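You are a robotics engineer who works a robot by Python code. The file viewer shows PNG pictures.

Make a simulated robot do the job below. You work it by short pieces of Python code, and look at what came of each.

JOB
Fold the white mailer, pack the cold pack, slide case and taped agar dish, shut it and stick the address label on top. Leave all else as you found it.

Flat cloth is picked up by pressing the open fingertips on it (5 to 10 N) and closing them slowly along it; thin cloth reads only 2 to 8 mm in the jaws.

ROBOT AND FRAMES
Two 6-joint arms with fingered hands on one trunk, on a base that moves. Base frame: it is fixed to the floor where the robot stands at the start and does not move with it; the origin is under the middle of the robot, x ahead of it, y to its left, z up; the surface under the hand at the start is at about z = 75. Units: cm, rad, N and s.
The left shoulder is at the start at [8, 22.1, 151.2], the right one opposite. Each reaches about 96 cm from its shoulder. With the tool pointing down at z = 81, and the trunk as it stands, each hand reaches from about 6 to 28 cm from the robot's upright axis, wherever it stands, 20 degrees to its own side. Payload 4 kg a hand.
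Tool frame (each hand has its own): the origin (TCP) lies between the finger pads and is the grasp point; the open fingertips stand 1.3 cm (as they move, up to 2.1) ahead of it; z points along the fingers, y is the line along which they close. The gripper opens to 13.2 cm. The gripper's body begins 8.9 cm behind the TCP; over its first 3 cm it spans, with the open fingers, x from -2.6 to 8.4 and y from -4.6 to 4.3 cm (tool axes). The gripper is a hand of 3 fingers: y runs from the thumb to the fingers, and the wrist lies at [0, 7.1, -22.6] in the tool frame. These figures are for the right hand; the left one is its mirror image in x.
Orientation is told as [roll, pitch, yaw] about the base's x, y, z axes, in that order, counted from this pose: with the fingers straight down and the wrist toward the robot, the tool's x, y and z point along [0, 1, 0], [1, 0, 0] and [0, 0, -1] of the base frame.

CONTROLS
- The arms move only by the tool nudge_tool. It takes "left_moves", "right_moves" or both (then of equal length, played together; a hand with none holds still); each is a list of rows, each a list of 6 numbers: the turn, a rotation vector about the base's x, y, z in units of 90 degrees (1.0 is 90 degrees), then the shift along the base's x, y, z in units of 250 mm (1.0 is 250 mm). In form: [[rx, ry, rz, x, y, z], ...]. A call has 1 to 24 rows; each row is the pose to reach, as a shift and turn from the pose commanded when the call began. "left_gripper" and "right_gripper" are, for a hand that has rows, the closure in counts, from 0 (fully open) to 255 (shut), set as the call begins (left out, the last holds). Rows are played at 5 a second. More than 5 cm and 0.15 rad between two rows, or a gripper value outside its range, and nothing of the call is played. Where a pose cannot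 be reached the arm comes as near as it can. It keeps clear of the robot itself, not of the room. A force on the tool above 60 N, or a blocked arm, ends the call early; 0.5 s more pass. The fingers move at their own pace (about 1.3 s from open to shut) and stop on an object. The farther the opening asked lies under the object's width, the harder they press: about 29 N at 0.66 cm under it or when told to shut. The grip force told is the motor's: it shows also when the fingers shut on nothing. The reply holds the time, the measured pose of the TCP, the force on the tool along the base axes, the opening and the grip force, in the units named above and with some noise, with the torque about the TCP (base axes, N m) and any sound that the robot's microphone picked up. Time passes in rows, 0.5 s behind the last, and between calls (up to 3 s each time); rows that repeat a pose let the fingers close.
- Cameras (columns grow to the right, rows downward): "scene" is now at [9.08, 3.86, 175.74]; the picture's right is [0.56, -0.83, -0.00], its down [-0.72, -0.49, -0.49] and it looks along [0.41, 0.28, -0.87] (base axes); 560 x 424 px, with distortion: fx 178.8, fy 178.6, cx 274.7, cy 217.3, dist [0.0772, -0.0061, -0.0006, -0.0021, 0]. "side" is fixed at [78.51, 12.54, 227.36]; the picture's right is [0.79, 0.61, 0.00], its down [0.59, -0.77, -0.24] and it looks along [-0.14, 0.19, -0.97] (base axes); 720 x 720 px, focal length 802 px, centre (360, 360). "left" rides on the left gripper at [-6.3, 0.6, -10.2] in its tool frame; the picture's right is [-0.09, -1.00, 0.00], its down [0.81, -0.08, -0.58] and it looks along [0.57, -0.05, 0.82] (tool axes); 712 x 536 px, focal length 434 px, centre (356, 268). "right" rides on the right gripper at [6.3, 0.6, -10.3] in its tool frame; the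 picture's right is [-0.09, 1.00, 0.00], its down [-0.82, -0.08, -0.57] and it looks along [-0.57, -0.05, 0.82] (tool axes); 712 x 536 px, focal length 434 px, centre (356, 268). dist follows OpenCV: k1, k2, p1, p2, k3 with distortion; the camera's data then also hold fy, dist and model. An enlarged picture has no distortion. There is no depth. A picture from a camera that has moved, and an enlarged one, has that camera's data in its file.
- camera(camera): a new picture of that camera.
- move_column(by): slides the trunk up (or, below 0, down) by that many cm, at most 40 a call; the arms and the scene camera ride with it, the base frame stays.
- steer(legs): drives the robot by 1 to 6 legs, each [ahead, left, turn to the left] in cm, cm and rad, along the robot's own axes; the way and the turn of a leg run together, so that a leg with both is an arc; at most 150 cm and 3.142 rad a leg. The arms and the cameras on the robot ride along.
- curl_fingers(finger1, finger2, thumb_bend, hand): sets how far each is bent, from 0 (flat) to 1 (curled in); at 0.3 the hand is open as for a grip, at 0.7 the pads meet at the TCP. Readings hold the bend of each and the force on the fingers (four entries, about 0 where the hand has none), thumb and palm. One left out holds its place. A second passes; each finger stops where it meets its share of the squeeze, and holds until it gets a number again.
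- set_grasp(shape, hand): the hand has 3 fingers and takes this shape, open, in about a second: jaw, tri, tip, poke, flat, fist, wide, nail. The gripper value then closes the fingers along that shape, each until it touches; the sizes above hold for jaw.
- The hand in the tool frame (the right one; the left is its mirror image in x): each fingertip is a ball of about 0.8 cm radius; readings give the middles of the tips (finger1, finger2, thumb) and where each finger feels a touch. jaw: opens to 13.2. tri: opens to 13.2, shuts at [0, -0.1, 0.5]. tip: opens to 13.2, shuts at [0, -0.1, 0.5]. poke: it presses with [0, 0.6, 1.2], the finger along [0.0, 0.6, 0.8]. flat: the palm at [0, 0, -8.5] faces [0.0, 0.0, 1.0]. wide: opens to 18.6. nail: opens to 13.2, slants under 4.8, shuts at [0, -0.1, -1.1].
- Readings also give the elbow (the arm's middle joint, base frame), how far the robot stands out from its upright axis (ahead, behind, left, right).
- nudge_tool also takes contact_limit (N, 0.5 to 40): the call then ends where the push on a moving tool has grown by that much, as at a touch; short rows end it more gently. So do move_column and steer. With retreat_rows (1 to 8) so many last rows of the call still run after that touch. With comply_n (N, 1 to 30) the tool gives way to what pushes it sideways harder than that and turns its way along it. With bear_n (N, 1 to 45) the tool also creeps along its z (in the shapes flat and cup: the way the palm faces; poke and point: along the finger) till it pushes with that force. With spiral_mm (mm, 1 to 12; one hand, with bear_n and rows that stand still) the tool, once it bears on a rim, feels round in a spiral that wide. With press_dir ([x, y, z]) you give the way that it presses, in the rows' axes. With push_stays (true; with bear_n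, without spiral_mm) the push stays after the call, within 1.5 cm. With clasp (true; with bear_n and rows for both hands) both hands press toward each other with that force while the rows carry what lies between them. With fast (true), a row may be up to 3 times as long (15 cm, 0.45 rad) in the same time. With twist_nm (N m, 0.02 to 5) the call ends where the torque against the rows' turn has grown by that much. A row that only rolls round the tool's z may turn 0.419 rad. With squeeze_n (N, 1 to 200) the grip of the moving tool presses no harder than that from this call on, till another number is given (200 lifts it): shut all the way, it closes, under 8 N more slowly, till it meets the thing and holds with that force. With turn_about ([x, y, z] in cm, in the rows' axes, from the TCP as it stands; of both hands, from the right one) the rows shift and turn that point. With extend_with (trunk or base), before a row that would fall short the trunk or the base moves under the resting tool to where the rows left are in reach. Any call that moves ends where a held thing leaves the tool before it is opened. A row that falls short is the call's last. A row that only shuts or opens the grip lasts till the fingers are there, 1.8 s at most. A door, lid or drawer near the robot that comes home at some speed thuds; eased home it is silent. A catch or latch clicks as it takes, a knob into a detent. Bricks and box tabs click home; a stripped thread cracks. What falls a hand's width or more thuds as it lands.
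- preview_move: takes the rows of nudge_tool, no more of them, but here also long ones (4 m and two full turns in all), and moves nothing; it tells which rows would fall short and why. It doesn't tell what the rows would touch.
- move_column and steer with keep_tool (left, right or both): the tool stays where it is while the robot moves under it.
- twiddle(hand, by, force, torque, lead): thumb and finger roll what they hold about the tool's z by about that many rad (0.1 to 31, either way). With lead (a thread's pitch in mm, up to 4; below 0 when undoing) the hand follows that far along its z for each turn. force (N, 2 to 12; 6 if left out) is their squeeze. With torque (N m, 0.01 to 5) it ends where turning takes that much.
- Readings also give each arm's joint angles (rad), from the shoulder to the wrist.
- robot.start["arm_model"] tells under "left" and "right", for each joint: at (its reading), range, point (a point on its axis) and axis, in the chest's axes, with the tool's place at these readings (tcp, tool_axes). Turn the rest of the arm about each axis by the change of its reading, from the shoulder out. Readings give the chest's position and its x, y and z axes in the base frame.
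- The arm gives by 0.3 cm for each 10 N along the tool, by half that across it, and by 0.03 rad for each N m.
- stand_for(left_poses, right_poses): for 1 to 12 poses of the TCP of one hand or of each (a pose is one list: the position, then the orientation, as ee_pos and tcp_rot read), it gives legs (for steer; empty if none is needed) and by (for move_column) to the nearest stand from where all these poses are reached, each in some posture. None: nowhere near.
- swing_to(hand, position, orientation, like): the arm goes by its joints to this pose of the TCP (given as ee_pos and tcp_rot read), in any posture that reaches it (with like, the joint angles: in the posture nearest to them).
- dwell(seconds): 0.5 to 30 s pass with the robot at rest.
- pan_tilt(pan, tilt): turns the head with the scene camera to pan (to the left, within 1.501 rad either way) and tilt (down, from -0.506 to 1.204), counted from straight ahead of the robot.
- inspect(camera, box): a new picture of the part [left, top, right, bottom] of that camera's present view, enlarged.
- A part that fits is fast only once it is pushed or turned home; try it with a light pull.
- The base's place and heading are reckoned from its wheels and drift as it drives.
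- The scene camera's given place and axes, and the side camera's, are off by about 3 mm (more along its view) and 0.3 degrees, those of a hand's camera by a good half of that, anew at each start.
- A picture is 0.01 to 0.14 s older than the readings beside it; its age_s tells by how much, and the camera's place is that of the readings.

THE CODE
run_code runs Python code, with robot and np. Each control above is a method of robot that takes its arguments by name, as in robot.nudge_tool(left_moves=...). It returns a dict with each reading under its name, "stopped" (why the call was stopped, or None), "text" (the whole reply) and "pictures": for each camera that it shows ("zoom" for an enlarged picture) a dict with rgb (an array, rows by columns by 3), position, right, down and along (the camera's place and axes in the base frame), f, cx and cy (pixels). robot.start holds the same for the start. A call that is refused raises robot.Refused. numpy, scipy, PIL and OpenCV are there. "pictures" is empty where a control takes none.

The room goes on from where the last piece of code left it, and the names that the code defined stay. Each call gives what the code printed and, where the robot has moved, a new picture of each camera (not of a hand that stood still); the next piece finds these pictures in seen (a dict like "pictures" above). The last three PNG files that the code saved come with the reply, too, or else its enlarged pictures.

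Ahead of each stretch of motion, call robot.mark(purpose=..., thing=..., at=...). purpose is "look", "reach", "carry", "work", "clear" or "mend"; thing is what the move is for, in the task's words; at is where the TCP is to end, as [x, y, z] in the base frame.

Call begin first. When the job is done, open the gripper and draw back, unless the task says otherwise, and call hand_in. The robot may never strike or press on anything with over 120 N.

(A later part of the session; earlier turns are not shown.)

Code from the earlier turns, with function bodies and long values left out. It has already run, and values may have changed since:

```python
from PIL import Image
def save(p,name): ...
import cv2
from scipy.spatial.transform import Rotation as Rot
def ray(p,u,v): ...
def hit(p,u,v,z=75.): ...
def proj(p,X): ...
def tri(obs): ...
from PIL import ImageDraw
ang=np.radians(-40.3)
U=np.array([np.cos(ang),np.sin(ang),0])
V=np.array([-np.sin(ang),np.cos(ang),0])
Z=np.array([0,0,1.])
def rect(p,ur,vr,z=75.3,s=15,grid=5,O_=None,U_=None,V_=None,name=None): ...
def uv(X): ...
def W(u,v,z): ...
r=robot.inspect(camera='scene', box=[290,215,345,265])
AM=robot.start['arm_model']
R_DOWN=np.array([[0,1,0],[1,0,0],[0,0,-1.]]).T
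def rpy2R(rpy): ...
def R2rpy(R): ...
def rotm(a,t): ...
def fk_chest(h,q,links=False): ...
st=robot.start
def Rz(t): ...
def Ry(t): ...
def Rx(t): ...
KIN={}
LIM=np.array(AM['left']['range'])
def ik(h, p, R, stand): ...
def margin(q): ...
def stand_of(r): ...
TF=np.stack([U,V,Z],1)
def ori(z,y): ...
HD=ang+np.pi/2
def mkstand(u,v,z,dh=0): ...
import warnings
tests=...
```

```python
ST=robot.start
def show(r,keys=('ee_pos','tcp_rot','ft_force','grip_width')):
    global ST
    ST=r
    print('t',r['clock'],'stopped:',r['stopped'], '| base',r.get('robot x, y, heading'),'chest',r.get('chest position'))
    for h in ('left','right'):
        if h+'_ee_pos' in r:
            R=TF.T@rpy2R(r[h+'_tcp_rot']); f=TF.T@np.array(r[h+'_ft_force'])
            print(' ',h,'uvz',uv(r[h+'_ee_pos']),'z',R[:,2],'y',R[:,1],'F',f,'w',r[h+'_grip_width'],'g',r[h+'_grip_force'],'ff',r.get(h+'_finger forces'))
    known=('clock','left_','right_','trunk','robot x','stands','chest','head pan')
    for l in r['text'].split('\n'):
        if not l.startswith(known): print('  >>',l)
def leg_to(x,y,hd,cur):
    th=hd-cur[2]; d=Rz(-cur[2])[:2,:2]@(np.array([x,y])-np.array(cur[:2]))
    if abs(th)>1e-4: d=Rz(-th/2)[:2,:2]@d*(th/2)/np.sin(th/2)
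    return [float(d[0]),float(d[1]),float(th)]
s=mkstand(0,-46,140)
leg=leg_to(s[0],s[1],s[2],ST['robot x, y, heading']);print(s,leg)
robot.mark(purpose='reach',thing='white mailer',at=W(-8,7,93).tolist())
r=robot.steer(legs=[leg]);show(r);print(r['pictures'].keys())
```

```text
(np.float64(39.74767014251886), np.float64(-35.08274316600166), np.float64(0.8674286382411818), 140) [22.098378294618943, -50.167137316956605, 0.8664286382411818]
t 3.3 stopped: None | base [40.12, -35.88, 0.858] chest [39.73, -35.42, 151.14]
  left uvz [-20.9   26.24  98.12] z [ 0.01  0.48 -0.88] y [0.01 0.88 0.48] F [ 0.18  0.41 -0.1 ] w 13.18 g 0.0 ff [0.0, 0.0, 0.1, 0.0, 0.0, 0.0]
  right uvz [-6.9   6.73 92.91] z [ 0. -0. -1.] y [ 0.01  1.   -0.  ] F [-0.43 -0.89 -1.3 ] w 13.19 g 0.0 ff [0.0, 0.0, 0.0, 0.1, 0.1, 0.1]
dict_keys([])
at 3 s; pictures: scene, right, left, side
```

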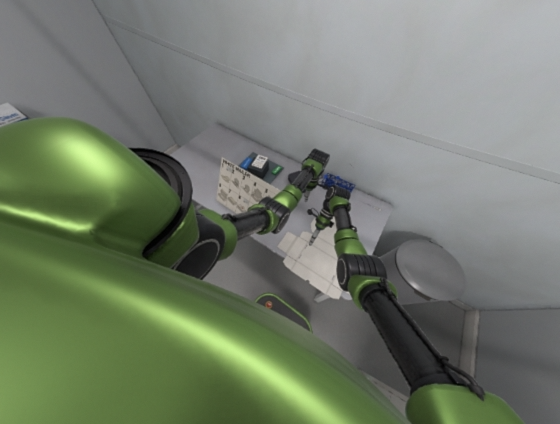

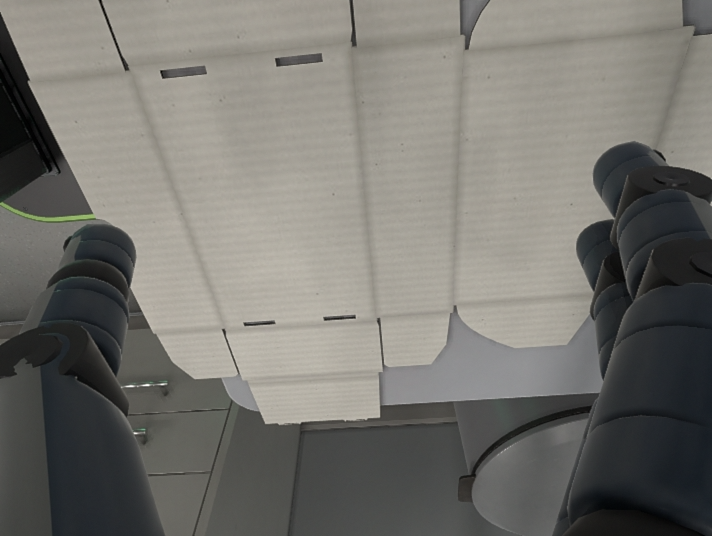

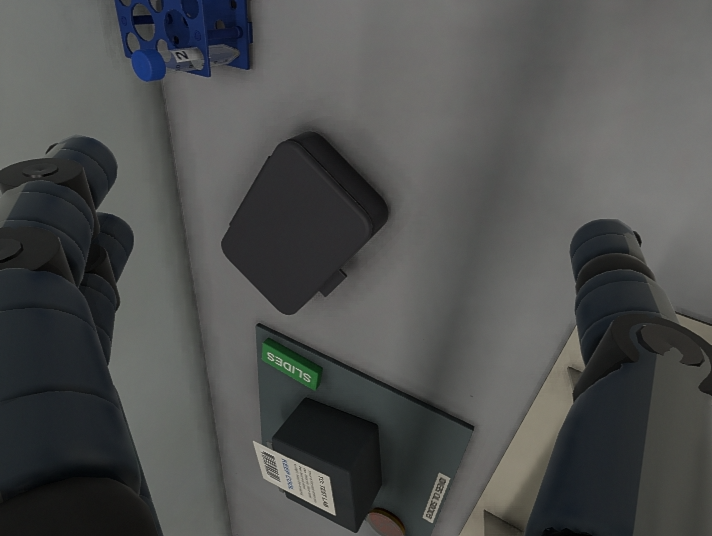

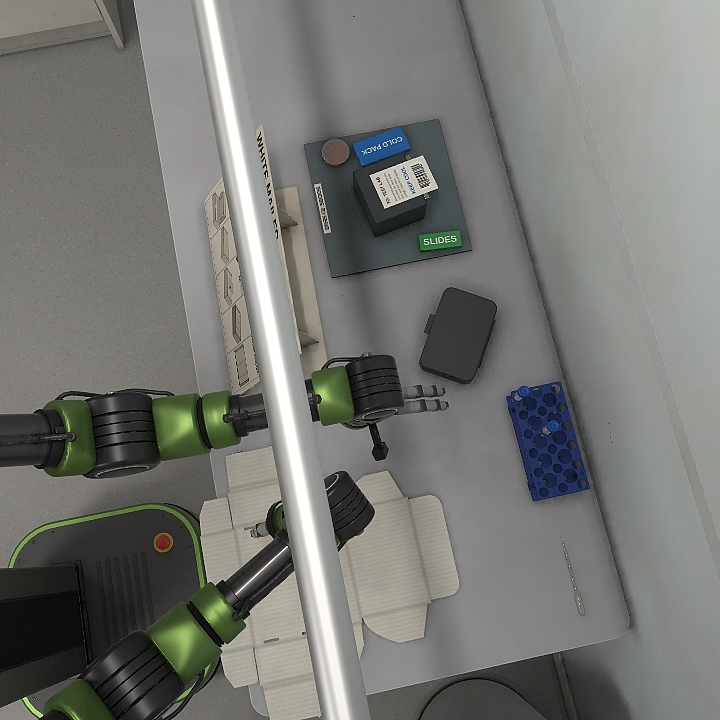

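```python
P1=dict(seen)
r=robot.inspect(camera='scene', box=[208,150,292,222]); ZS=r['pictures']['zoom']
Image.fromarray(ZS['rgb']).resize((1120,int(1120*ZS['rgb'].shape[0]/ZS['rgb'].shape[1])),Image.LANCZOS).save('a.png')
rect(P1['right'],(-28,32),(-16,36),s=18,name='b.png')
r=robot.inspect(camera='right', box=[330,270,620,440]); save(r['pictures']['zoom'],'c.png')
```

```text
at 3 s; pictures: a.png, b.png, c.png
```

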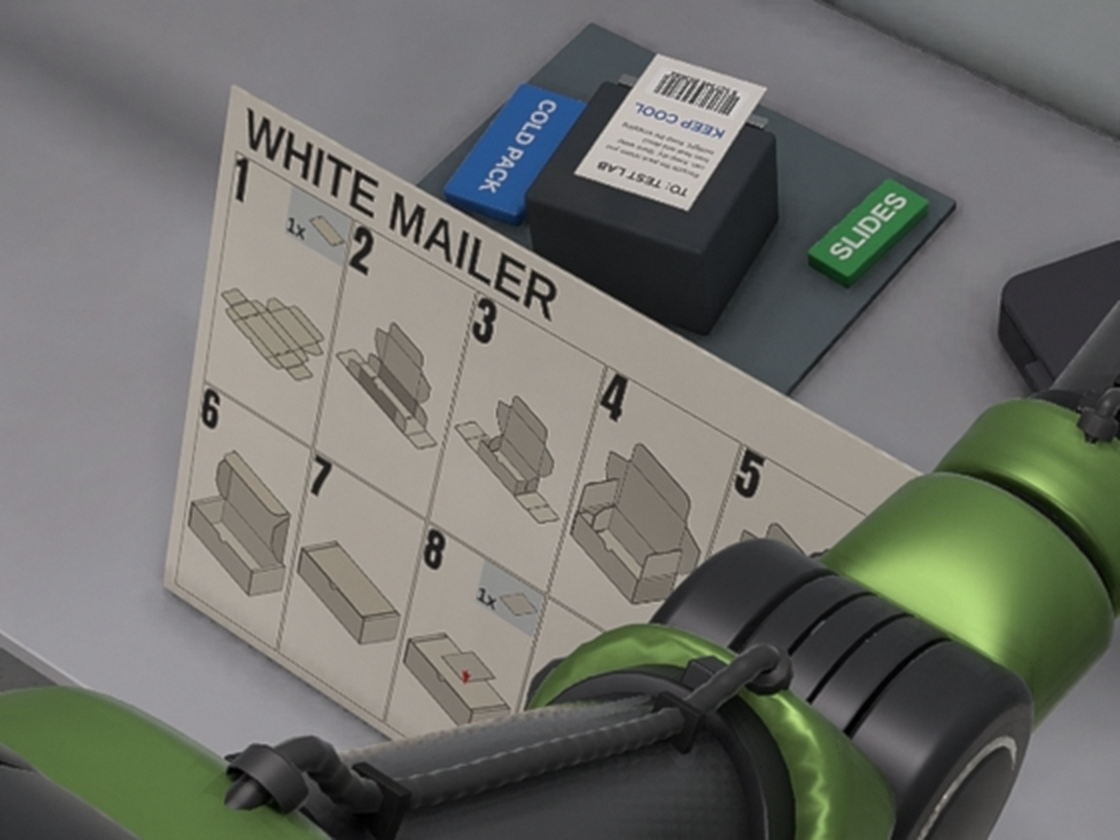

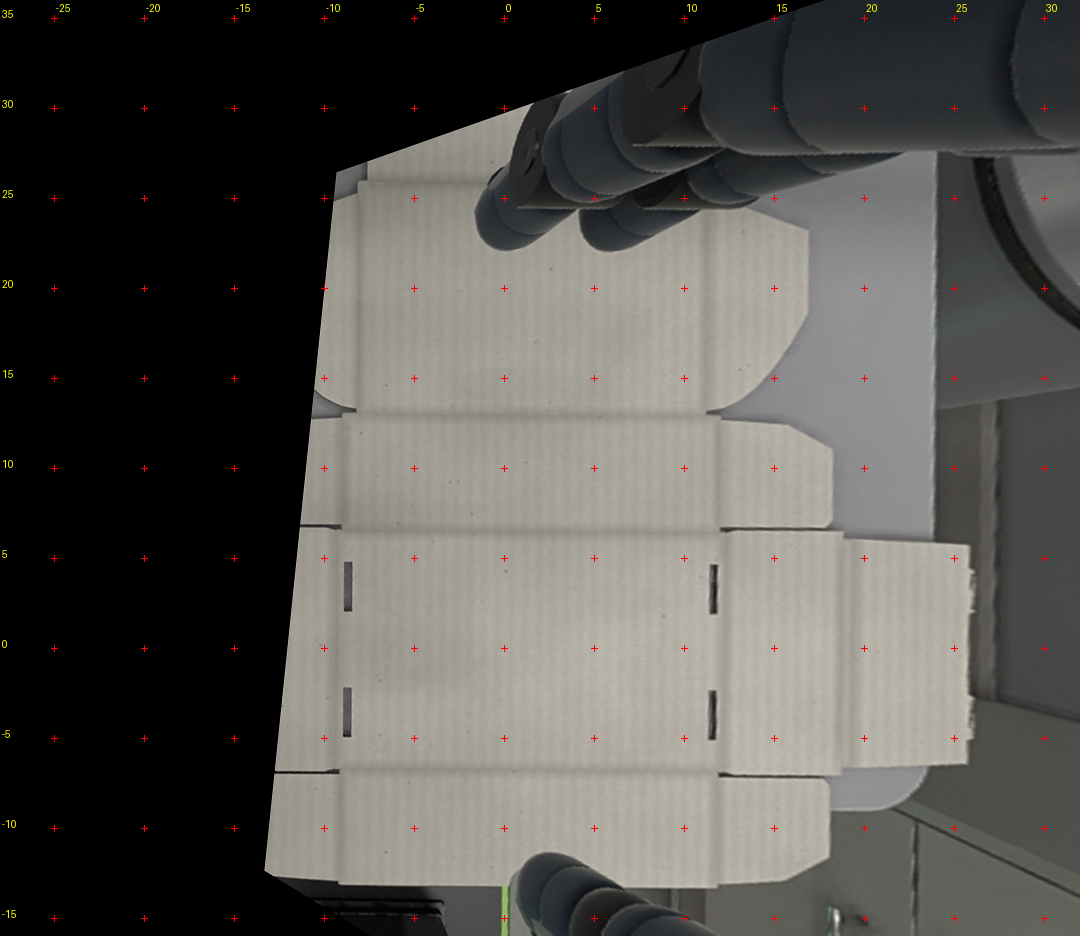

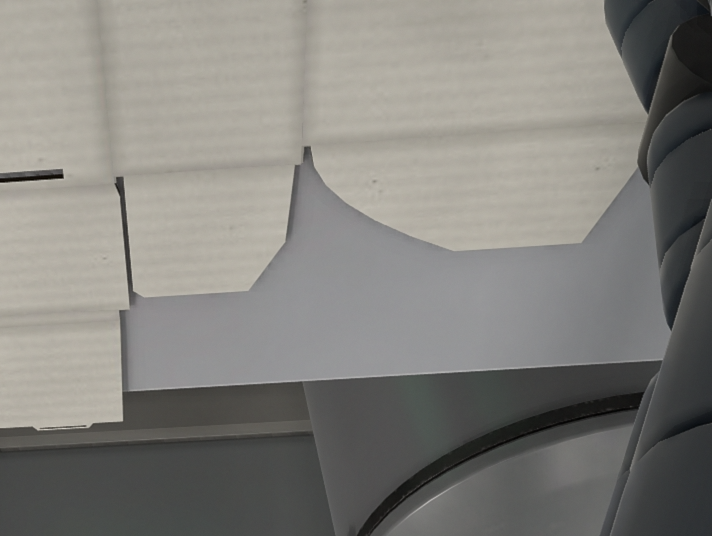

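```python
# the sign, straightened by a homography on its cell grid
src=np.float32([[236,152],[742,443],[386,720],[176,583]])/2
dst=np.float32([[20,20],[820,20],[420,700],[20,700]])
r=robot.inspect(camera='scene', box=[208,150,292,222]); im=r['pictures']['zoom']['rgb']
H=cv2.getPerspectiveTransform(src,dst)
Image.fromarray(cv2.warpPerspective(im,H,(1060,720),flags=cv2.INTER_CUBIC)).save('a.png')
O=W(1.42,-0.12,0);ang=ang-np.radians(0.4)
U=np.array([np.cos(ang),np.sin(ang),0]); V=np.array([-np.sin(ang),np.cos(ang),0]);TF=np.stack([U,V,Z],1);HD=ang+np.pi/2
Za=robot.inspect(camera='right', box=[130,200,430,440])['pictures']['zoom']
Zb=robot.inspect(camera='right', box=[0,0,400,260])['pictures']['zoom']
rect(Za,(5,27),(-15,11),s=40,grid=1,z=75.2,name='b.png')
rect(Zb,(-15,3),(-15,11),s=40,grid=1,z=75.2,name='c.png')
print(uv(P1['right']['position']))
```

```text
[-14.55   7.37 103.19]
at 3 s; pictures: a.png, b.png, c.png
```

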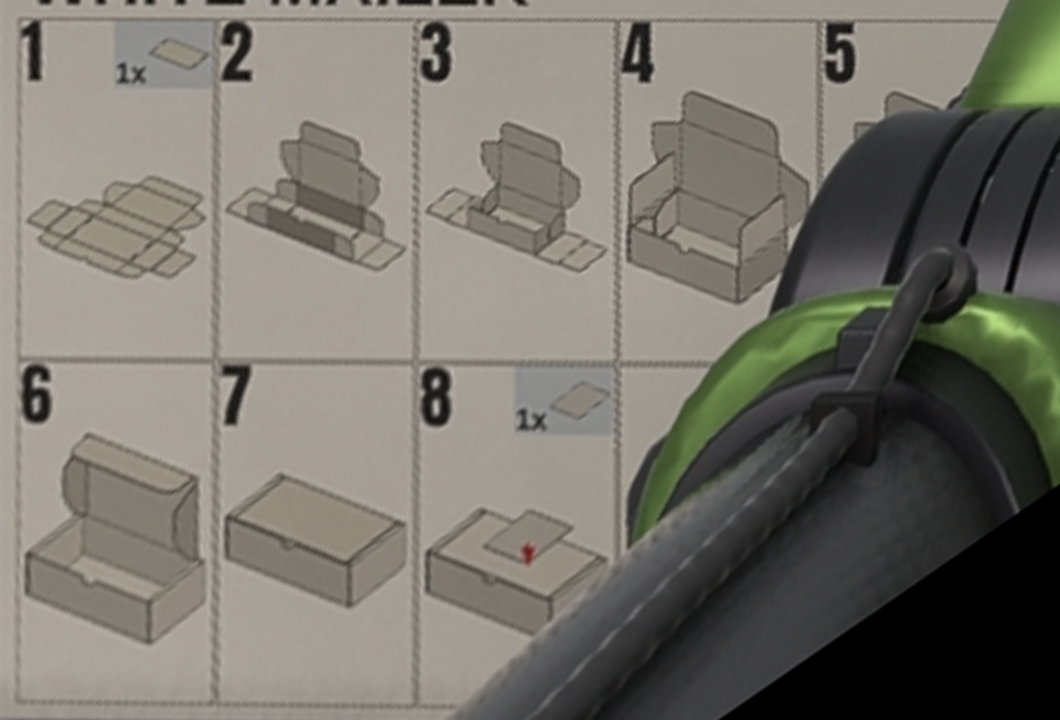

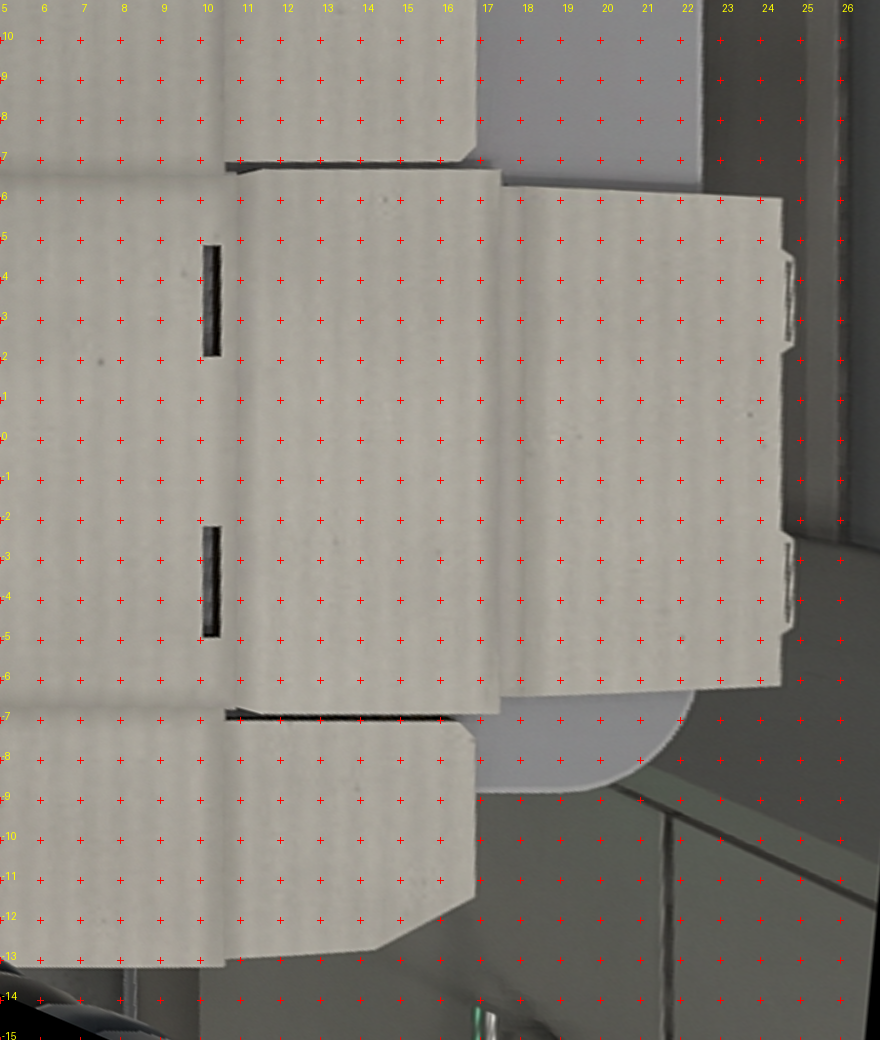

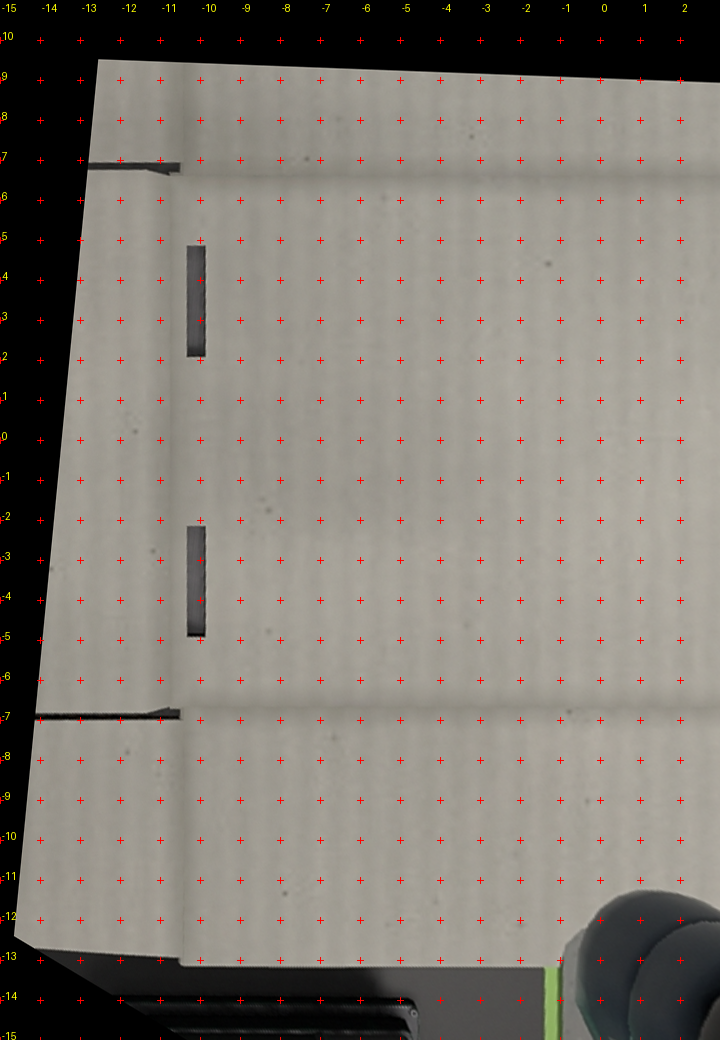

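```python
r=robot.inspect(camera='scene', box=[296,178,366,252]); Zh=r['pictures']['zoom']
def toolpts(h,pts,r=None):
    r=ST if r is None else r
    return np.array(r[h+'_ee_pos'])+np.array(pts,float)@rpy2R(r[h+'_tcp_rot']).T
def overlay(p,X,name,scale=1,lab=None):
    I=Image.fromarray(np.asarray(p['rgb']).astype(np.uint8)); I=I.resize((int(I.width*scale),int(I.height*scale)),Image.LANCZOS); d=ImageDraw.Draw(I)
    for i,(x,y) in enumerate(proj(p,X)*scale):
        d.ellipse([x-2,y-2,x+2,y+2],fill=(255,0,0))
        if lab: d.text((x+3,y),str(lab[i]),fill=(255,255,0))
    I.save(name)
pts=[[0,0,0],[0,-7.5,0.4],[1.2,7.4,.5],[-1.2,7.4,.5],[0,0,-8.5],[0,0,-13.8],[0,7.1,-22.6],[6.3,.6,-10.3]]
overlay(Zh,toolpts('right',pts),'a.png',2,pts)
r=robot.inspect(camera='side', box=[335,340,465,470]); pl=np.array(pts)*[-1,1,1]
overlay(r['pictures']['zoom'],toolpts('left',pl),'b.png',1.3,pts)
r=robot.inspect(camera='side', box=[240,460,380,600])
overlay(r['pictures']['zoom'],toolpts('right',pts),'c.png',1.3,pts)
```

```text
at 3 s; pictures: a.png, b.png, c.png
```

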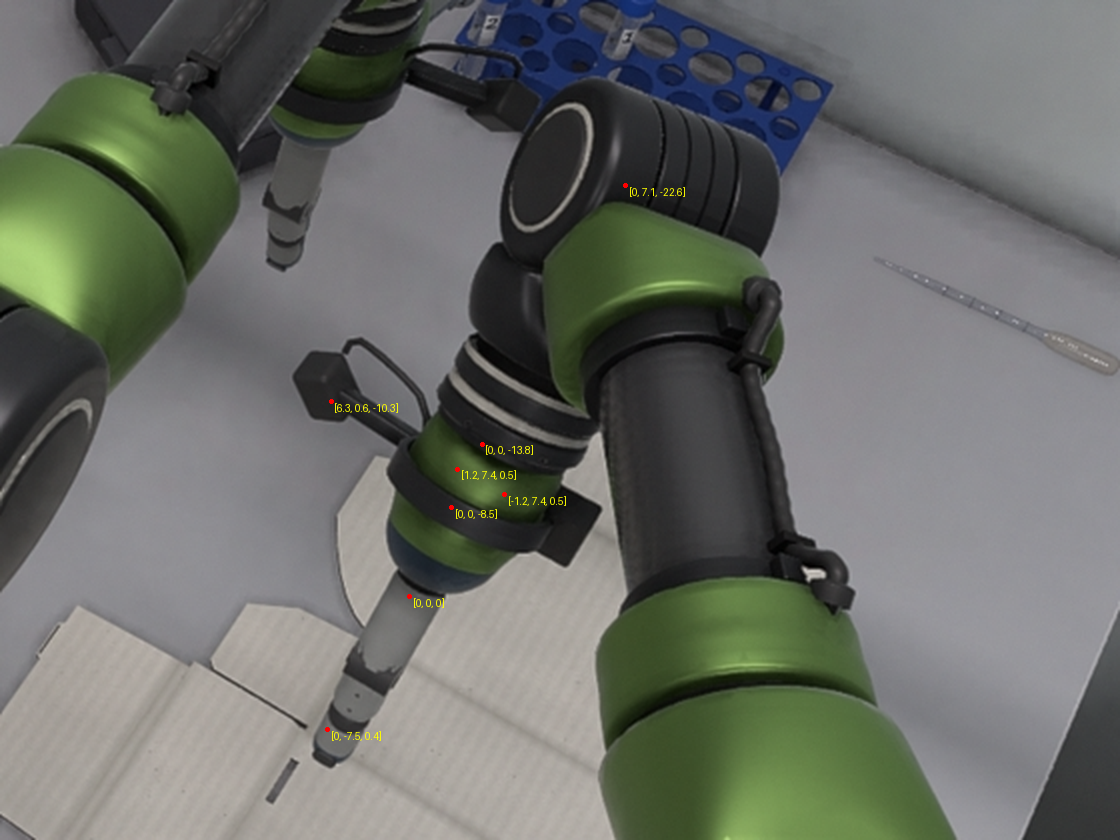

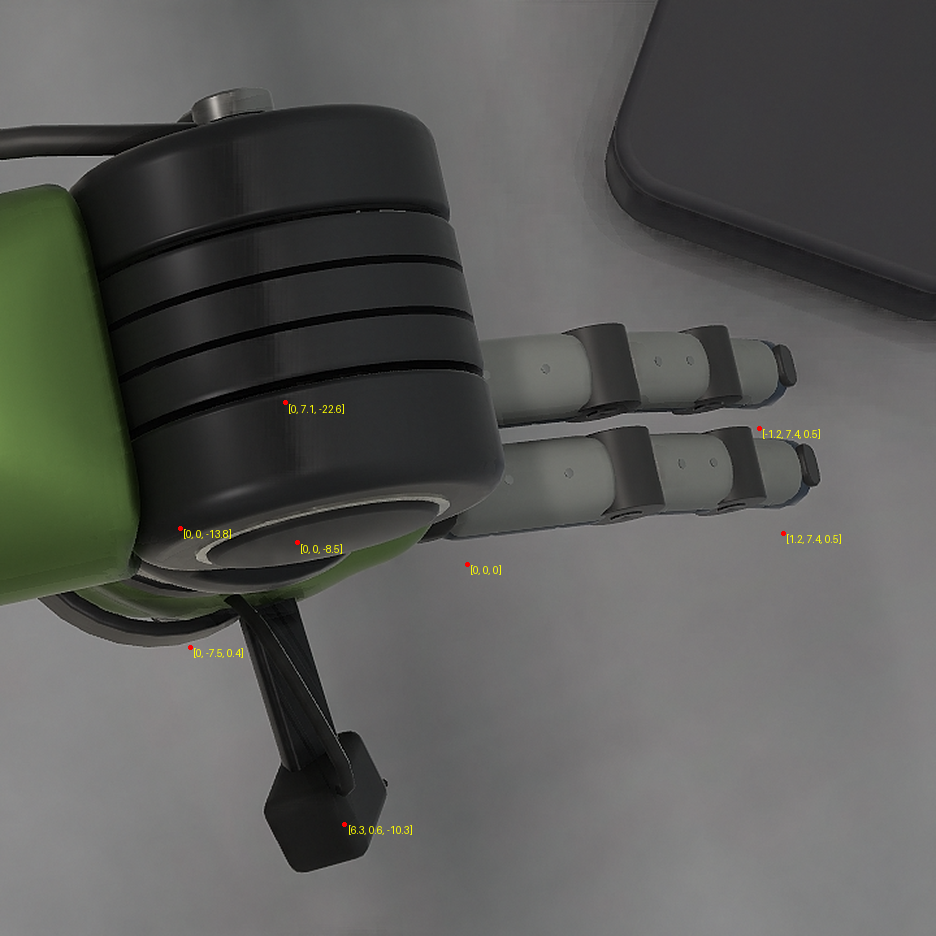

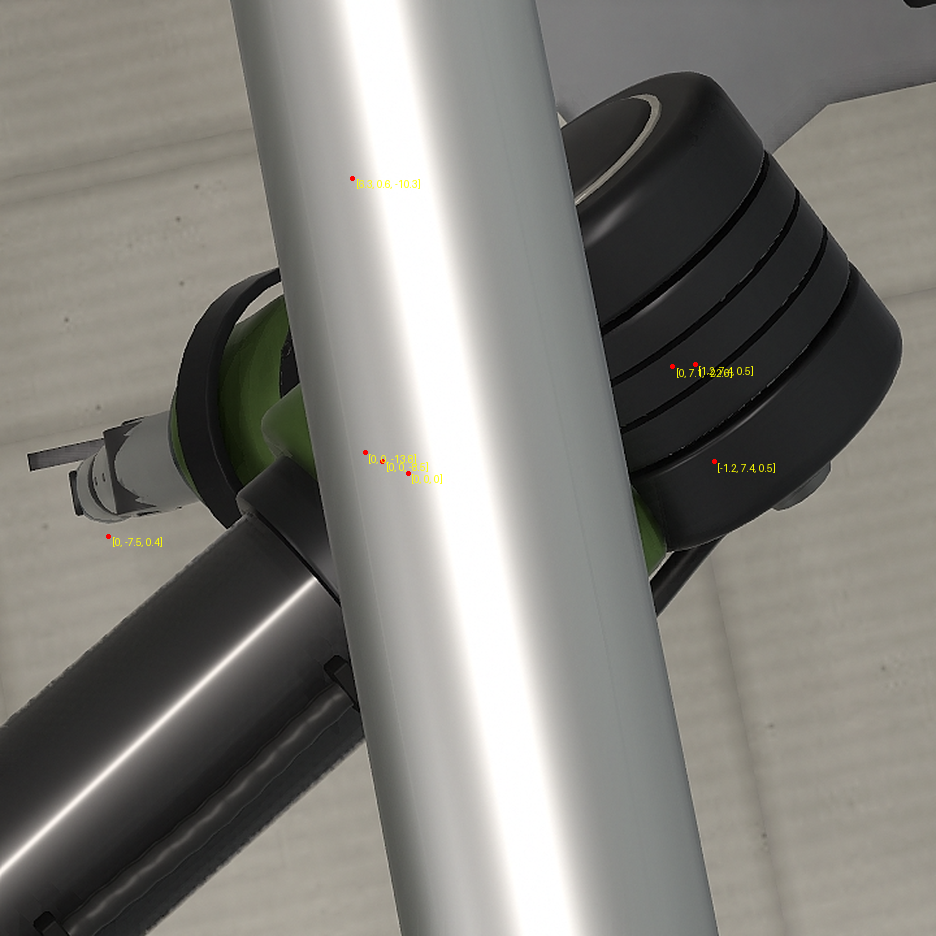

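```python
from scipy.spatial.transform import Slerp
from scipy.interpolate import PchipInterpolator, CubicSpline
# ---------- hand as spheres (tool frame) ----------
def finger_pts(base,tip,sgn):
    base=np.array(base,float);tip=np.array(tip,float);d=tip-base;L=np.linalg.norm(d)
    bulge=np.sqrt(max(10.1**2-L*L,0))/2*0.85
    n=np.array([0,d[2],-d[1]])/L*sgn
    out=[]
    for t in np.linspace(0,1,11):
        out.append((base+d*t+n*bulge*np.sin(np.pi*t**1.15),0.8+0.25*min(1,(1-t)*3)))
    return out
def hand_sph(h,w=0,tips=None):
    m=1 if h=='right' else -1
    if tips is None:
        y=w/2+0.82; zz=0.5+0.55*np.sin(np.pi*min(w,13.2)/13.2)
        tips=[[1.2*m,y,zz],[-1.2*m,y,zz],[0,-y-0.05,zz-0.1]]
    S_=[]
    for nm,t,b,sg in (('f1',tips[0],[1.2*m,2.9,-8.4],1),('f2',tips[1],[-1.2*m,2.9,-8.4],1),('th',tips[2],[0,-3,-8.4],-1)):
        fp=finger_pts(b,t,sg)
        for i,(p,r_) in enumerate(fp): S_.append((nm+('tip' if i==10 else ''),p,r_))
    for y in (-1.9,0,1.7): S_.append(('palm',np.array([0,y,-10.7]),2.8))
    S_.append(('palm',np.array([0,0,-13.]),3.5)); S_.append(('palm',np.array([-3.3*m,-1,-13.]),1.5))
    S_.append(('flange',np.array([0,2,-16.5]),3.6)); S_.append(('flange',np.array([0,4.3,-19.2]),3.6)); S_.append(('wrist',np.array([0,7.1,-22.6]),5.8))
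    S_.append(('cam',np.array([7.0*m,0.65,-11.2]),1.8)); S_.append(('cam',np.array([4.6*m,0.3,-12.2]),1.0))
    return S_
def place(S_,p,R): # p: uvz, R: base-frame rotation
    Rt=TF.T@R
    return [s[0] for s in S_],np.array([s[1] for s in S_])@Rt.T+np.array(p),np.array([s[2] for s in S_])
# ---------- blank as panels ----------
ZT=75.1
def hinge(p,a,t):
    R=rotm(a,np.radians(t));T=np.eye(4);T[:3,:3]=R;T[:3,3]=np.array(p)-R@np.array(p);return T
def panels(c=(0,0,0),**k):
    g=lambda n:k.get(n,0)
    B=np.eye(4);B[:3,:3]=Rz(np.radians(c[2]));B[:3,3]=[c[0],c[1],ZT+0.1+g('lift')]
    P={}
    def add(n,T,poly): P[n]=(T,np.array(poly,float))
    rc=lambda a,b,c_,d:[(a,c_),(b,c_),(b,d),(a,d)]
    add('base',B,rc(-10.85,10.85,-6.7,6.7))
    F=B@hinge((0,-6.7,0),(-1,0,0),g('front'));add('front',F,rc(-10.5,10.5,-13.1,-6.7))
    K=B@hinge((0,6.7,0),(1,0,0),g('back'));add('back',K,rc(-10.5,10.5,6.7,13.1))
    Ld=K@hinge((0,13.1,0),(1,0,0),g('lid'));add('lid',Ld,rc(-9.7,9.7,13.1,26.1))
    add('tuck',Ld@hinge((0,26.1,0),(1,0,0),g('tuck')),[(-9.2,26.1),(9.2,26.1),(9.2,30.6),(7.7,32),(-7.7,32),(-9.2,30.6)])
    for n,s in (('R',1),('L',-1)):
        ax=(0,-s,0);mir=lambda pl:[(s*a,b) for a,b in pl]
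        ear=[(10.5,6.95),(16.7,6.95),(16.7,11.4),(14.3,12.7),(10.5,12.95)]
        add('eF'+n,F@hinge((s*10.5,0,0),ax,g('eF'+n)),mir([(a,-b) for a,b in ear]))
        add('eB'+n,K@hinge((s*10.5,0,0),ax,g('eB'+n)),mir(ear))
        Oo=B@hinge((s*10.85,0,0),ax,g('o'+n));add('o'+n,Oo,mir(rc(10.85,17.4,-6.8,6.8)))
        Sp=Oo@hinge((s*17.4,0,0),ax,g('i'+n)/2);add('s'+n,Sp,mir(rc(17.4,18.05,-6.4,6.4)))
        add('i'+n,Sp@hinge((s*18.05,0,0),ax,g('i'+n)/2),mir([(18.05,-6.4),(24.4,-6.1),(24.4,6.1),(18.05,6.4)]))
        add('d'+n,Ld@hinge((s*9.7,0,0),ax,g('d'+n)),mir([(9.7,13.35),(11.3,13.9),(13.2,15.8),(15.3,18.8),(15.3,23.4),(9.7,25.5)]))
    return P
def pdist(T,poly,X):
    Y=(X-T[:3,3])@T[:3,:3]; q=Y[:,:2]; n=len(poly)
    dmin=np.full(len(X),1e9); cr=[]
    for i in range(n):
        a=poly[i];b=poly[(i+1)%n];e=b-a;t=np.clip(((q-a)@e)/(e@e),0,1)
        dmin=np.minimum(dmin,np.linalg.norm(q-a-t[:,None]*e,axis=1)); cr.append(e[0]*(q[:,1]-a[1])-e[1]*(q[:,0]-a[0]))
    cr=np.array(cr);ins=(cr>=0).all(0)|(cr<=0).all(0);dmin[ins]=0
    return np.hypot(dmin,Y[:,2])-0.1
def boxd(X,lo,hi):
    d=np.maximum(np.array(lo)-X,X-np.array(hi));return np.linalg.norm(np.maximum(d,0),axis=1)+np.minimum(d.max(1),0)
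TAB=([-150,-8.8,71],[22.55,61,ZT])
def clear(H,P,others=(),thr=0.6):
    nm,X,rad=H;res={}
    def rec(o,d):
        for i in np.where(d<thr)[0]:
            key=nm[i]+'-'+o;res[key]=round(min(res.get(key,9),float(d[i])),1)
    for n,(T,poly) in P.items(): rec(n,pdist(T,poly,X)-rad)
    rec('table',boxd(X,*TAB)-rad)
    for H2 in others:
        D=np.linalg.norm(X[:,None]-H2[1][None],axis=2)-rad[:,None]-H2[2][None]; rec('other',D.min(1)-1)
    return res
# bin
print('bin',[uv(x) for x in [hit(P1['scene'],430,268,z) for z in (50,60,70)]])
Sd=robot.camera(camera='side')['pictures']['side']
r=robot.inspect(camera='scene', box=[350,210,480,320]);Zb_=r['pictures']['zoom']
print([ (z,uv(hit(P1['right'],472,488,z)),uv(hit(Sd,417,717,z))) for z in (55,60,65,70)])
print('sign',tri([(Sd,261,124),(ZS,117,43)])[0]-O, uv(tri([(Sd,261,124),(ZS,117,43)])[0]))
```

```text
bin [array([63.56, 46.91, 50.  ]), array([58.15, 40.19, 60.  ]), array([52.73, 33.47, 70.  ])]
[(55, array([78.95, 23.04, 55.  ]), array([30.46, 20.25, 55.  ])), (60, array([69.25, 21.42, 60.  ]), array([29.49, 20.12, 60.  ])), (65, array([59.55, 19.79, 65.  ]), array([28.53, 19.98, 65.  ])), (70, array([49.84, 18.17, 70.  ]), array([27.57, 19.84, 70.  ]))]
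sign [-49.53  60.58 100.77] [-77.06  13.63 100.77]
at 3 s; pictures: 025_zoom.png
```

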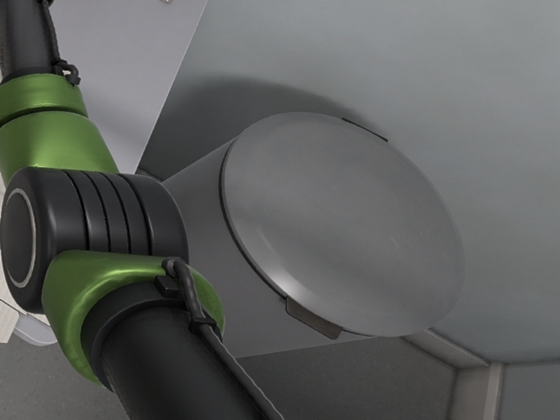

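```python
X,e=tri([(P1['right'],459,489),(Zb_,311,330)]);print(uv(X),e)
zb=uv(X)[2]
for px in [(222,190),(300,112),(460,260),(395,335),(250,265),(400,150)]: print(uv(hit(Zb_,*px,zb)))
for px in [(472,490),(500,440),(590,408)]: print(uv(hit(P1['right'],*px,zb)))
```

```text
[54.02 16.43 67.63] [0.49, 0.49]
[37.44 29.23 67.63]
[44.32 49.67 67.63]
[69.9  38.34 67.63]
[63.85 21.86 67.63]
[44.18 20.14 67.63]
[59.27 51.82 67.63]
[55.06 18.97 67.63]
[41.83 22.08 67.63]
[35.7  33.06 67.63]
at 3 s; pictures: none, as the robot has not moved
```

```python
def orix(z,x):
    z=np.array(z,float);z/=np.linalg.norm(z);x=np.array(x,float);x=x-z*(x@z);x/=np.linalg.norm(x)
    return TF@np.stack([x,np.cross(z,x),z],1)
def at(pt,R,loc): # TCP (uvz) so that tool point loc is at pt
    return np.array(pt,float)-TF.T@R@np.array(loc,float)
def Wv(p): return W(*p)
def pick(h,p,R,stand,qprev):
    sols=ik(h,Wv(p),R,stand)
    if not sols: return None
    return min(sols,key=lambda q:np.abs(q-qprev).sum()) if qprev is not None else max(sols,key=margin)
def back_pose(th,cu=15,cv=0,r=4.6,uu=8.9,a=0.12,b=0.3,rot=1.0):
    t=np.radians(th);er=np.array([0,np.cos(t),np.sin(t)]);n=np.array([0,-np.sin(t),np.cos(t)])
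    R=orix(np.array([-1,0,0])+a*n-b*er,-n)
    ball=np.array([cu+uu,cv+6.7,ZT+0.1])+r*er-0.9*n
    return at(ball,R,[-1.2,0.8,0.5]),R
stand=list(stand_of(ST));stand[3]=140;print(uv([stand[0],stand[1],0]))
def holdL(u,v,lean,w=9.0):
    l=np.radians(lean);z=np.array([0,np.sin(l),-np.cos(l)])
    R=ori(z,(-1,0,0));Rt=TF.T@R
    y=w/2+0.82;zz=0.5+0.55*np.sin(np.pi*w/13.2)
    f=np.array([1.2,y,zz]);t=np.array([0,-y,zz-0.1]);d=Rt@(f-t)
    R=TF@rotm((0,1,0),-np.arctan2(d[2],-d[0]))@Rt
    return at((u,v,ZT+0.2+0.8),R,(f+t)/2),R
pL,RL=holdL(13,-1.5,50);HL=place(hand_sph('left',9),pL,RL)
print(pL,(TF.T@RL).T,[ (q,margin(q)) for q in ik('left',Wv(pL),RL,stand)])
p0,R0_=holdL(-2,-1.5,50);print([ (q,margin(q)) for q in ik('left',Wv(p0),R0_,stand)])
for th in (-15,0,20,40,60,80,100,115,125):
    p,R=back_pose(th,uu=8.9 if th<70 else 8.0);P=panels((15,0,0),back=max(th,0))
    print(th,p,[(q,round(margin(q),2)) for q in ik('right',Wv(p),R,stand)]);print('    R',clear(place(hand_sph('right'),p,R),P,[HL]),'L',clear(HL,P))
```

```text
[ -0.89 -46.16   0.  ]
[13.1  -1.81 77.14] [[-0.07 -0.64 -0.76]
 [-1.   -0.    0.09]
 [-0.06  0.77 -0.64]] [(array([-0.99, -0.02,  0.  ,  1.4 , -0.42, -0.43,  2.49]), np.float64(0.5130298079165927)), (array([-0.99, -0.02,  0.  ,  1.4 ,  2.72,  0.43, -0.65]), np.float64(0.13875389662001636))]
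[(array([-0.66, -0.31,  0.  ,  1.67,  0.3 , -0.38,  1.64]), np.float64(0.8373572804632456)), (array([-0.66, -0.31,  0.  ,  1.67, -2.84,  0.38, -1.5 ]), np.float64(0.023194838936529738))]
-15 [24.01 11.43 71.71] []
    R {'f1tip-table': 0.3, 'f2tip-table': 0.6, 'th-table': 0.4, 'thtip-table': 0.0} L {'f2tip-base': 0.0, 'th-base': 0.6, 'thtip-base': -0.0, 'f2tip-table': 0.2, 'thtip-table': 0.2}
0 [24.01 12.17 73.05] []
    R {'f2-back': 0.0, 'f2tip-back': 0.0, 'f2-eBR': 0.0, 'f1tip-table': 0.3, 'f2tip-table': 0.6, 'th-table': 0.4, 'thtip-table': 0.0} L {'f2tip-base': 0.0, 'th-base': 0.6, 'thtip-base': -0.0, 'f2tip-table': 0.2, 'thtip-table': 0.2}
20 [24.01 12.57 75.05] []
    R {'f2-back': 0.0, 'f2tip-back': -0.0, 'f2-eBR': 0.0, 'f1tip-table': 0.3, 'th-table': 0.5, 'thtip-table': 0.1} L {'f2tip-base': 0.0, 'th-base': 0.6, 'thtip-base': -0.0, 'f2tip-table': 0.2, 'thtip-table': 0.2}
40 [24.01 12.27 77.07] []
    R {'f2-back': 0.0, 'f2tip-back': 0.0, 'f2-eBR': 0.0, 'f1tip-table': 0.4} L {'f2tip-base': 0.0, 'th-base': 0.6, 'thtip-base': -0.0, 'f2tip-table': 0.2, 'thtip-table': 0.2}
60 [24.01 11.3  78.86] []
    R {'f2-back': 0.0, 'f2tip-back': 0.0, 'f2-eBR': 0.0} L {'f2tip-base': 0.0, 'th-base': 0.6, 'thtip-base': -0.0, 'f2tip-table': 0.2, 'thtip-table': 0.2}
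80 [23.11  9.77 80.21] []
    R {'f2-back': 0.0, 'f2tip-back': 0.0, 'f2-eBR': 0.0} L {'f2tip-base': 0.0, 'th-base': 0.6, 'thtip-base': -0.0, 'f2tip-table': 0.2, 'thtip-table': 0.2}
100 [23.11  7.87 80.96] []
    R {'f2-back': 0.0, 'f2tip-back': -0.0, 'f2-eBR': 0.0} L {'f2tip-base': 0.0, 'th-base': 0.6, 'thtip-base': -0.0, 'f2tip-table': 0.2, 'thtip-table': 0.2}
115 [23.11  6.34 81.07] []
    R {'f2-back': 0.0, 'f2tip-back': -0.0, 'f2-eBR': 0.0} L {'f2tip-base': 0.0, 'th-base': 0.6, 'thtip-base': -0.0, 'f2tip-table': 0.2, 'thtip-table': 0.2}
125 [23.11  5.32 80.91] []
    R {'f2-back': 0.0, 'f2tip-back': 0.0, 'f2-eBR': 0.0} L {'f2tip-base': 0.0, 'th-base': 0.6, 'thtip-base': -0.0, 'cam-lid': 0.1, 'cam-tuck': 0.1, 'f2tip-table': 0.2, 'thtip-table': 0.2}
at 3 s; pictures: none, as the robot has not moved
```

```python
for cz in (130,125,120,115):
  for b in (0.3,0.5):
    stand[3]=cz;row=[]
    for th in (-15,0,40,80,120):
        p,R=back_pose(th,b=b);q=pick('right',p,R,stand,None);row.append(None if q is None else (round(float(margin(q)),2),round(float(q[3]),2)))
    print(cz,b,row)
  for (u,lean) in ((-2,50),(13,50),(13,12),(13,0)):
    p,R=holdL(u,-1.5,lean);print('   L',u,lean,[(q,round(float(margin(q)),2)) for q in ik('left',Wv(p),R,stand)][:1])
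stand[3]=120
for th in (-15,0,40,80,120):
    p,R=back_pose(th,b=0.4);print(ik('right',Wv(p),R,stand))
```

```text
130 0.3 [None, None, None, None, (-0.39, 0.26)]
130 0.5 [None, None, None, None, (-0.3, 0.87)]
   L -2 50 [(array([-0.66, -0.36,  0.  ,  2.  ,  0.18, -0.66,  1.77]), 0.57)]
   L 13 50 [(array([-0.99, -0.06,  0.  ,  1.74, -0.26, -0.71,  2.3 ]), 0.7)]
   L 13 12 [(array([-0.73,  0.17,  0.  ,  1.67,  0.38, -1.26,  2.22]), 0.75)]
   L 13 0 [(array([-0.65,  0.26,  0.  ,  1.56,  0.54, -1.38,  2.24]), 0.63)]
125 0.3 [None, None, None, None, (-0.4, 0.82)]
125 0.5 [None, None, None, (-0.12, 0.56), (-0.28, 1.1)]
   L -2 50 [(array([-0.66, -0.36,  0.  ,  2.14,  0.16, -0.8 ,  1.81]), 0.42)]
   L 13 50 [(array([-0.99, -0.05,  0.  ,  1.87, -0.23, -0.85,  2.25]), 0.69)]
   L 13 12 [(array([-0.73,  0.2 ,  0.  ,  1.78,  0.37, -1.39,  2.27]), 0.62)]
   L 13 0 [(array([-0.65,  0.29,  0.  ,  1.66,  0.53, -1.5 ,  2.31]), 0.51)]
120 0.3 [None, None, None, (-0.12, 0.67), (-0.35, 1.05)]
120 0.5 [None, None, None, (-0.08, 0.87), (-0.25, 1.27)]
   L -2 50 [(array([-0.66, -0.33,  0.  ,  2.27,  0.14, -0.96,  1.84]), 0.29)]
   L 13 50 [(array([-0.99, -0.03,  0.  ,  1.99, -0.2 , -0.99,  2.22]), 0.58)]
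   L 13 12 [(array([-0.73,  0.25,  0.  ,  1.87,  0.36, -1.52,  2.32]), 0.49)]
   L 13 0 [(array([-0.65,  0.33,  0.  ,  1.75,  0.53, -1.61,  2.38]), 0.39)]
115 0.3 [(-0.02, 0.28), None, (0.16, 0.56), (-0.04, 0.93), (-0.28, 1.22)]
115 0.5 [None, None, (0.08, 0.44), (-0.04, 1.06), (-0.2, 1.41)]
   L -2 50 [(array([-0.66, -0.28,  0.  ,  2.39,  0.12, -1.12,  1.87]), 0.18)]
   L 13 50 [(array([-0.99,  0.02,  0.  ,  2.09, -0.19, -1.14,  2.18]), 0.47)]
   L 13 12 [(array([-0.73,  0.31,  0.  ,  1.94,  0.36, -1.64,  2.37]), 0.36)]
   L 13 0 [(array([-0.65,  0.39,  0.  ,  1.82,  0.54, -1.72,  2.45]), 0.28)]
[]
[]
[]
[array([ 0.47,  0.61,  0.  ,  0.78,  1.85, -2.1 ,  1.78]), array([ 0.47,  0.61,  0.  ,  0.78, -1.29,  2.1 , -1.37])]
[array([ 0.51,  0.41,  0.  ,  1.17,  1.9 , -2.3 ,  1.3 ]), array([ 0.51,  0.41,  0.  ,  1.17, -1.25,  2.3 , -1.84])]
at 3 s; pictures: none, as the robot has not moved
```

```python
for su,sv in ((17,-46),(22,-46),(20,-42)):
 for cz in (130,125,120):
  stand=mkstand(su,sv,cz)
  for b in (0.25,):
    row=[]
    for th in (-15,0,40,80,120):
        p,R=back_pose(th,b=b);q=pick('right',p,R,stand,None);row.append(None if q is None else (round(float(margin(q)),2),round(float(q[3]),2)))
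    rl=[]
    for (u,lean) in ((-2,50),(13,50),(13,12)):
        p,R=holdL(u,-1.5,lean);rl.append([round(float(margin(q)),2) for q in ik('left',Wv(p),R,stand)][0])
    print(su,sv,cz,b,row,rl)
stand=mkstand(20,-46,125)
for th in (-15,0,40,80,120):
    p,R=back_pose(th,b=0.25);print(ik('right',Wv(p),R,stand))
```

```text
17 -46 130 0.25 [None, None, None, None, (-0.13, 0.84)] [0.47, 0.53, 0.54]
17 -46 125 0.25 [None, None, None, (0.13, 0.77), (-0.09, 1.1)] [0.33, 0.39, 0.41]
17 -46 120 0.25 [(0.39, 0.69), (0.35, 0.65), (0.45, 0.76), (0.22, 1.04), (-0.03, 1.29)] [0.19, 0.26, 0.29]
22 -46 130 0.25 [None, None, None, None, (-0.03, 0.88)] [0.49, 0.49, 0.47]
22 -46 125 0.25 [None, None, None, (0.23, 0.81), (0.02, 1.13)] [0.35, 0.35, 0.34]
22 -46 120 0.25 [(0.43, 0.73), (0.4, 0.7), (0.5, 0.8), (0.31, 1.07), (0.07, 1.32)] [0.22, 0.21, 0.22]
20 -42 130 0.25 [None, None, None, (0.13, 0.72), (-0.07, 1.07)] [0.43, 0.45, 0.48]
20 -42 125 0.25 [(0.27, 0.57), (0.24, 0.54), (0.43, 0.73), (0.22, 1.03), (-0.02, 1.29)] [0.28, 0.3, 0.37]
20 -42 120 0.25 [(0.66, 0.96), (0.64, 0.94), (0.53, 1.03), (0.29, 1.24), (0.03, 1.46)] [0.14, 0.16, 0.26]
[]
[]
[]
[array([ 0.1 ,  0.45,  0.  ,  0.8 ,  1.99, -1.82,  1.55]), array([ 0.1 ,  0.45,  0.  ,  0.8 , -1.15,  1.82, -1.59])]
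[array([ 0.11,  0.29,  0.  ,  1.12,  1.88, -2.03,  1.03]), array([ 0.11,  0.29,  0.  ,  1.12, -1.26,  2.03, -2.11])]
at 3 s; pictures: none, as the robot has not moved
```

```python
for su,sv,dh in ((15,-45,0.45),(10,-45,0.45),(18,-46,0.35),(15,-46,0.6)):
 for cz in (132,127,122):
  stand=mkstand(su,sv,cz,dh)
  for b in (0.25,):
    row=[]
    for th in (-15,0,40,80,120):
        p,R=back_pose(th,cv=-3,b=b);q=pick('right',p,R,stand,None);row.append(None if q is None else (round(float(margin(q)),2),round(float(q[3]),2)))
    rl=[]
    for (u,v,lean) in ((-2,-1.5,45),(13,-4.5,45),(13,-4.5,12)):
        p,R=holdL(u,v,lean);rl.append([round(float(margin(q)),2) for q in ik('left',Wv(p),R,stand)][0])
    print(su,sv,dh,cz,b,row,rl)
r=robot.inspect(camera='scene', box=[240,240,500,424]);Zf=r['pictures']['zoom']
rect(Zf,(-40,100),(-100,30),z=0,s=7,grid=10,name='a.png')
rect(P1['right'],(20,110),(-80,20),z=0,s=7,grid=10,name='b.png')
```

```text
15 -45 0.45 132 0.25 [None, None, (0.15, 0.52), (-0.1, 0.93), (-0.36, 1.2)] [0.7, 0.72, 0.62]
15 -45 0.45 127 0.25 [(0.49, 0.79), (0.43, 0.79), (0.22, 0.95), (-0.04, 1.2), (-0.32, 1.41)] [0.56, 0.58, 0.5]
15 -45 0.45 122 0.25 [(0.49, 1.11), (0.45, 1.1), (0.28, 1.21), (0.03, 1.4), (-0.26, 1.59)] [0.43, 0.46, 0.38]
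10 -45 0.45 132 0.25 [None, None, None, (-0.2, 0.82), (-0.47, 1.11)] [0.71, 0.77, 0.68]
10 -45 0.45 127 0.25 [(0.35, 0.65), (0.34, 0.65), (0.12, 0.84), (-0.14, 1.11), (-0.43, 1.34)] [0.57, 0.65, 0.56]
10 -45 0.45 122 0.25 [(0.38, 1.01), (0.35, 1.01), (0.18, 1.12), (-0.07, 1.32), (-0.36, 1.51)] [0.45, 0.53, 0.44]
18 -46 0.35 132 0.25 [None, None, (0.05, 0.35), (0.0, 0.88), (-0.23, 1.17)] [0.67, 0.67, 0.58]
18 -46 0.35 127 0.25 [(0.43, 0.73), (0.43, 0.73), (0.32, 0.89), (0.07, 1.15), (-0.19, 1.38)] [0.53, 0.52, 0.46]
18 -46 0.35 122 0.25 [(0.61, 1.07), (0.57, 1.06), (0.39, 1.16), (0.14, 1.36), (-0.14, 1.56)] [0.4, 0.4, 0.34]
15 -46 0.6 132 0.25 [None, None, (0.1, 0.53), (-0.16, 0.94), (-0.43, 1.2)] [0.81, 0.82, 0.62]
15 -46 0.6 127 0.25 [(0.42, 0.79), (0.37, 0.8), (0.16, 0.95), (-0.1, 1.2), (-0.39, 1.41)] [0.67, 0.68, 0.5]
15 -46 0.6 122 0.25 [(0.42, 1.11), (0.38, 1.11), (0.22, 1.21), (-0.03, 1.4), (-0.33, 1.59)] [0.55, 0.56, 0.39]
at 3 s; pictures: a.png, b.png
```

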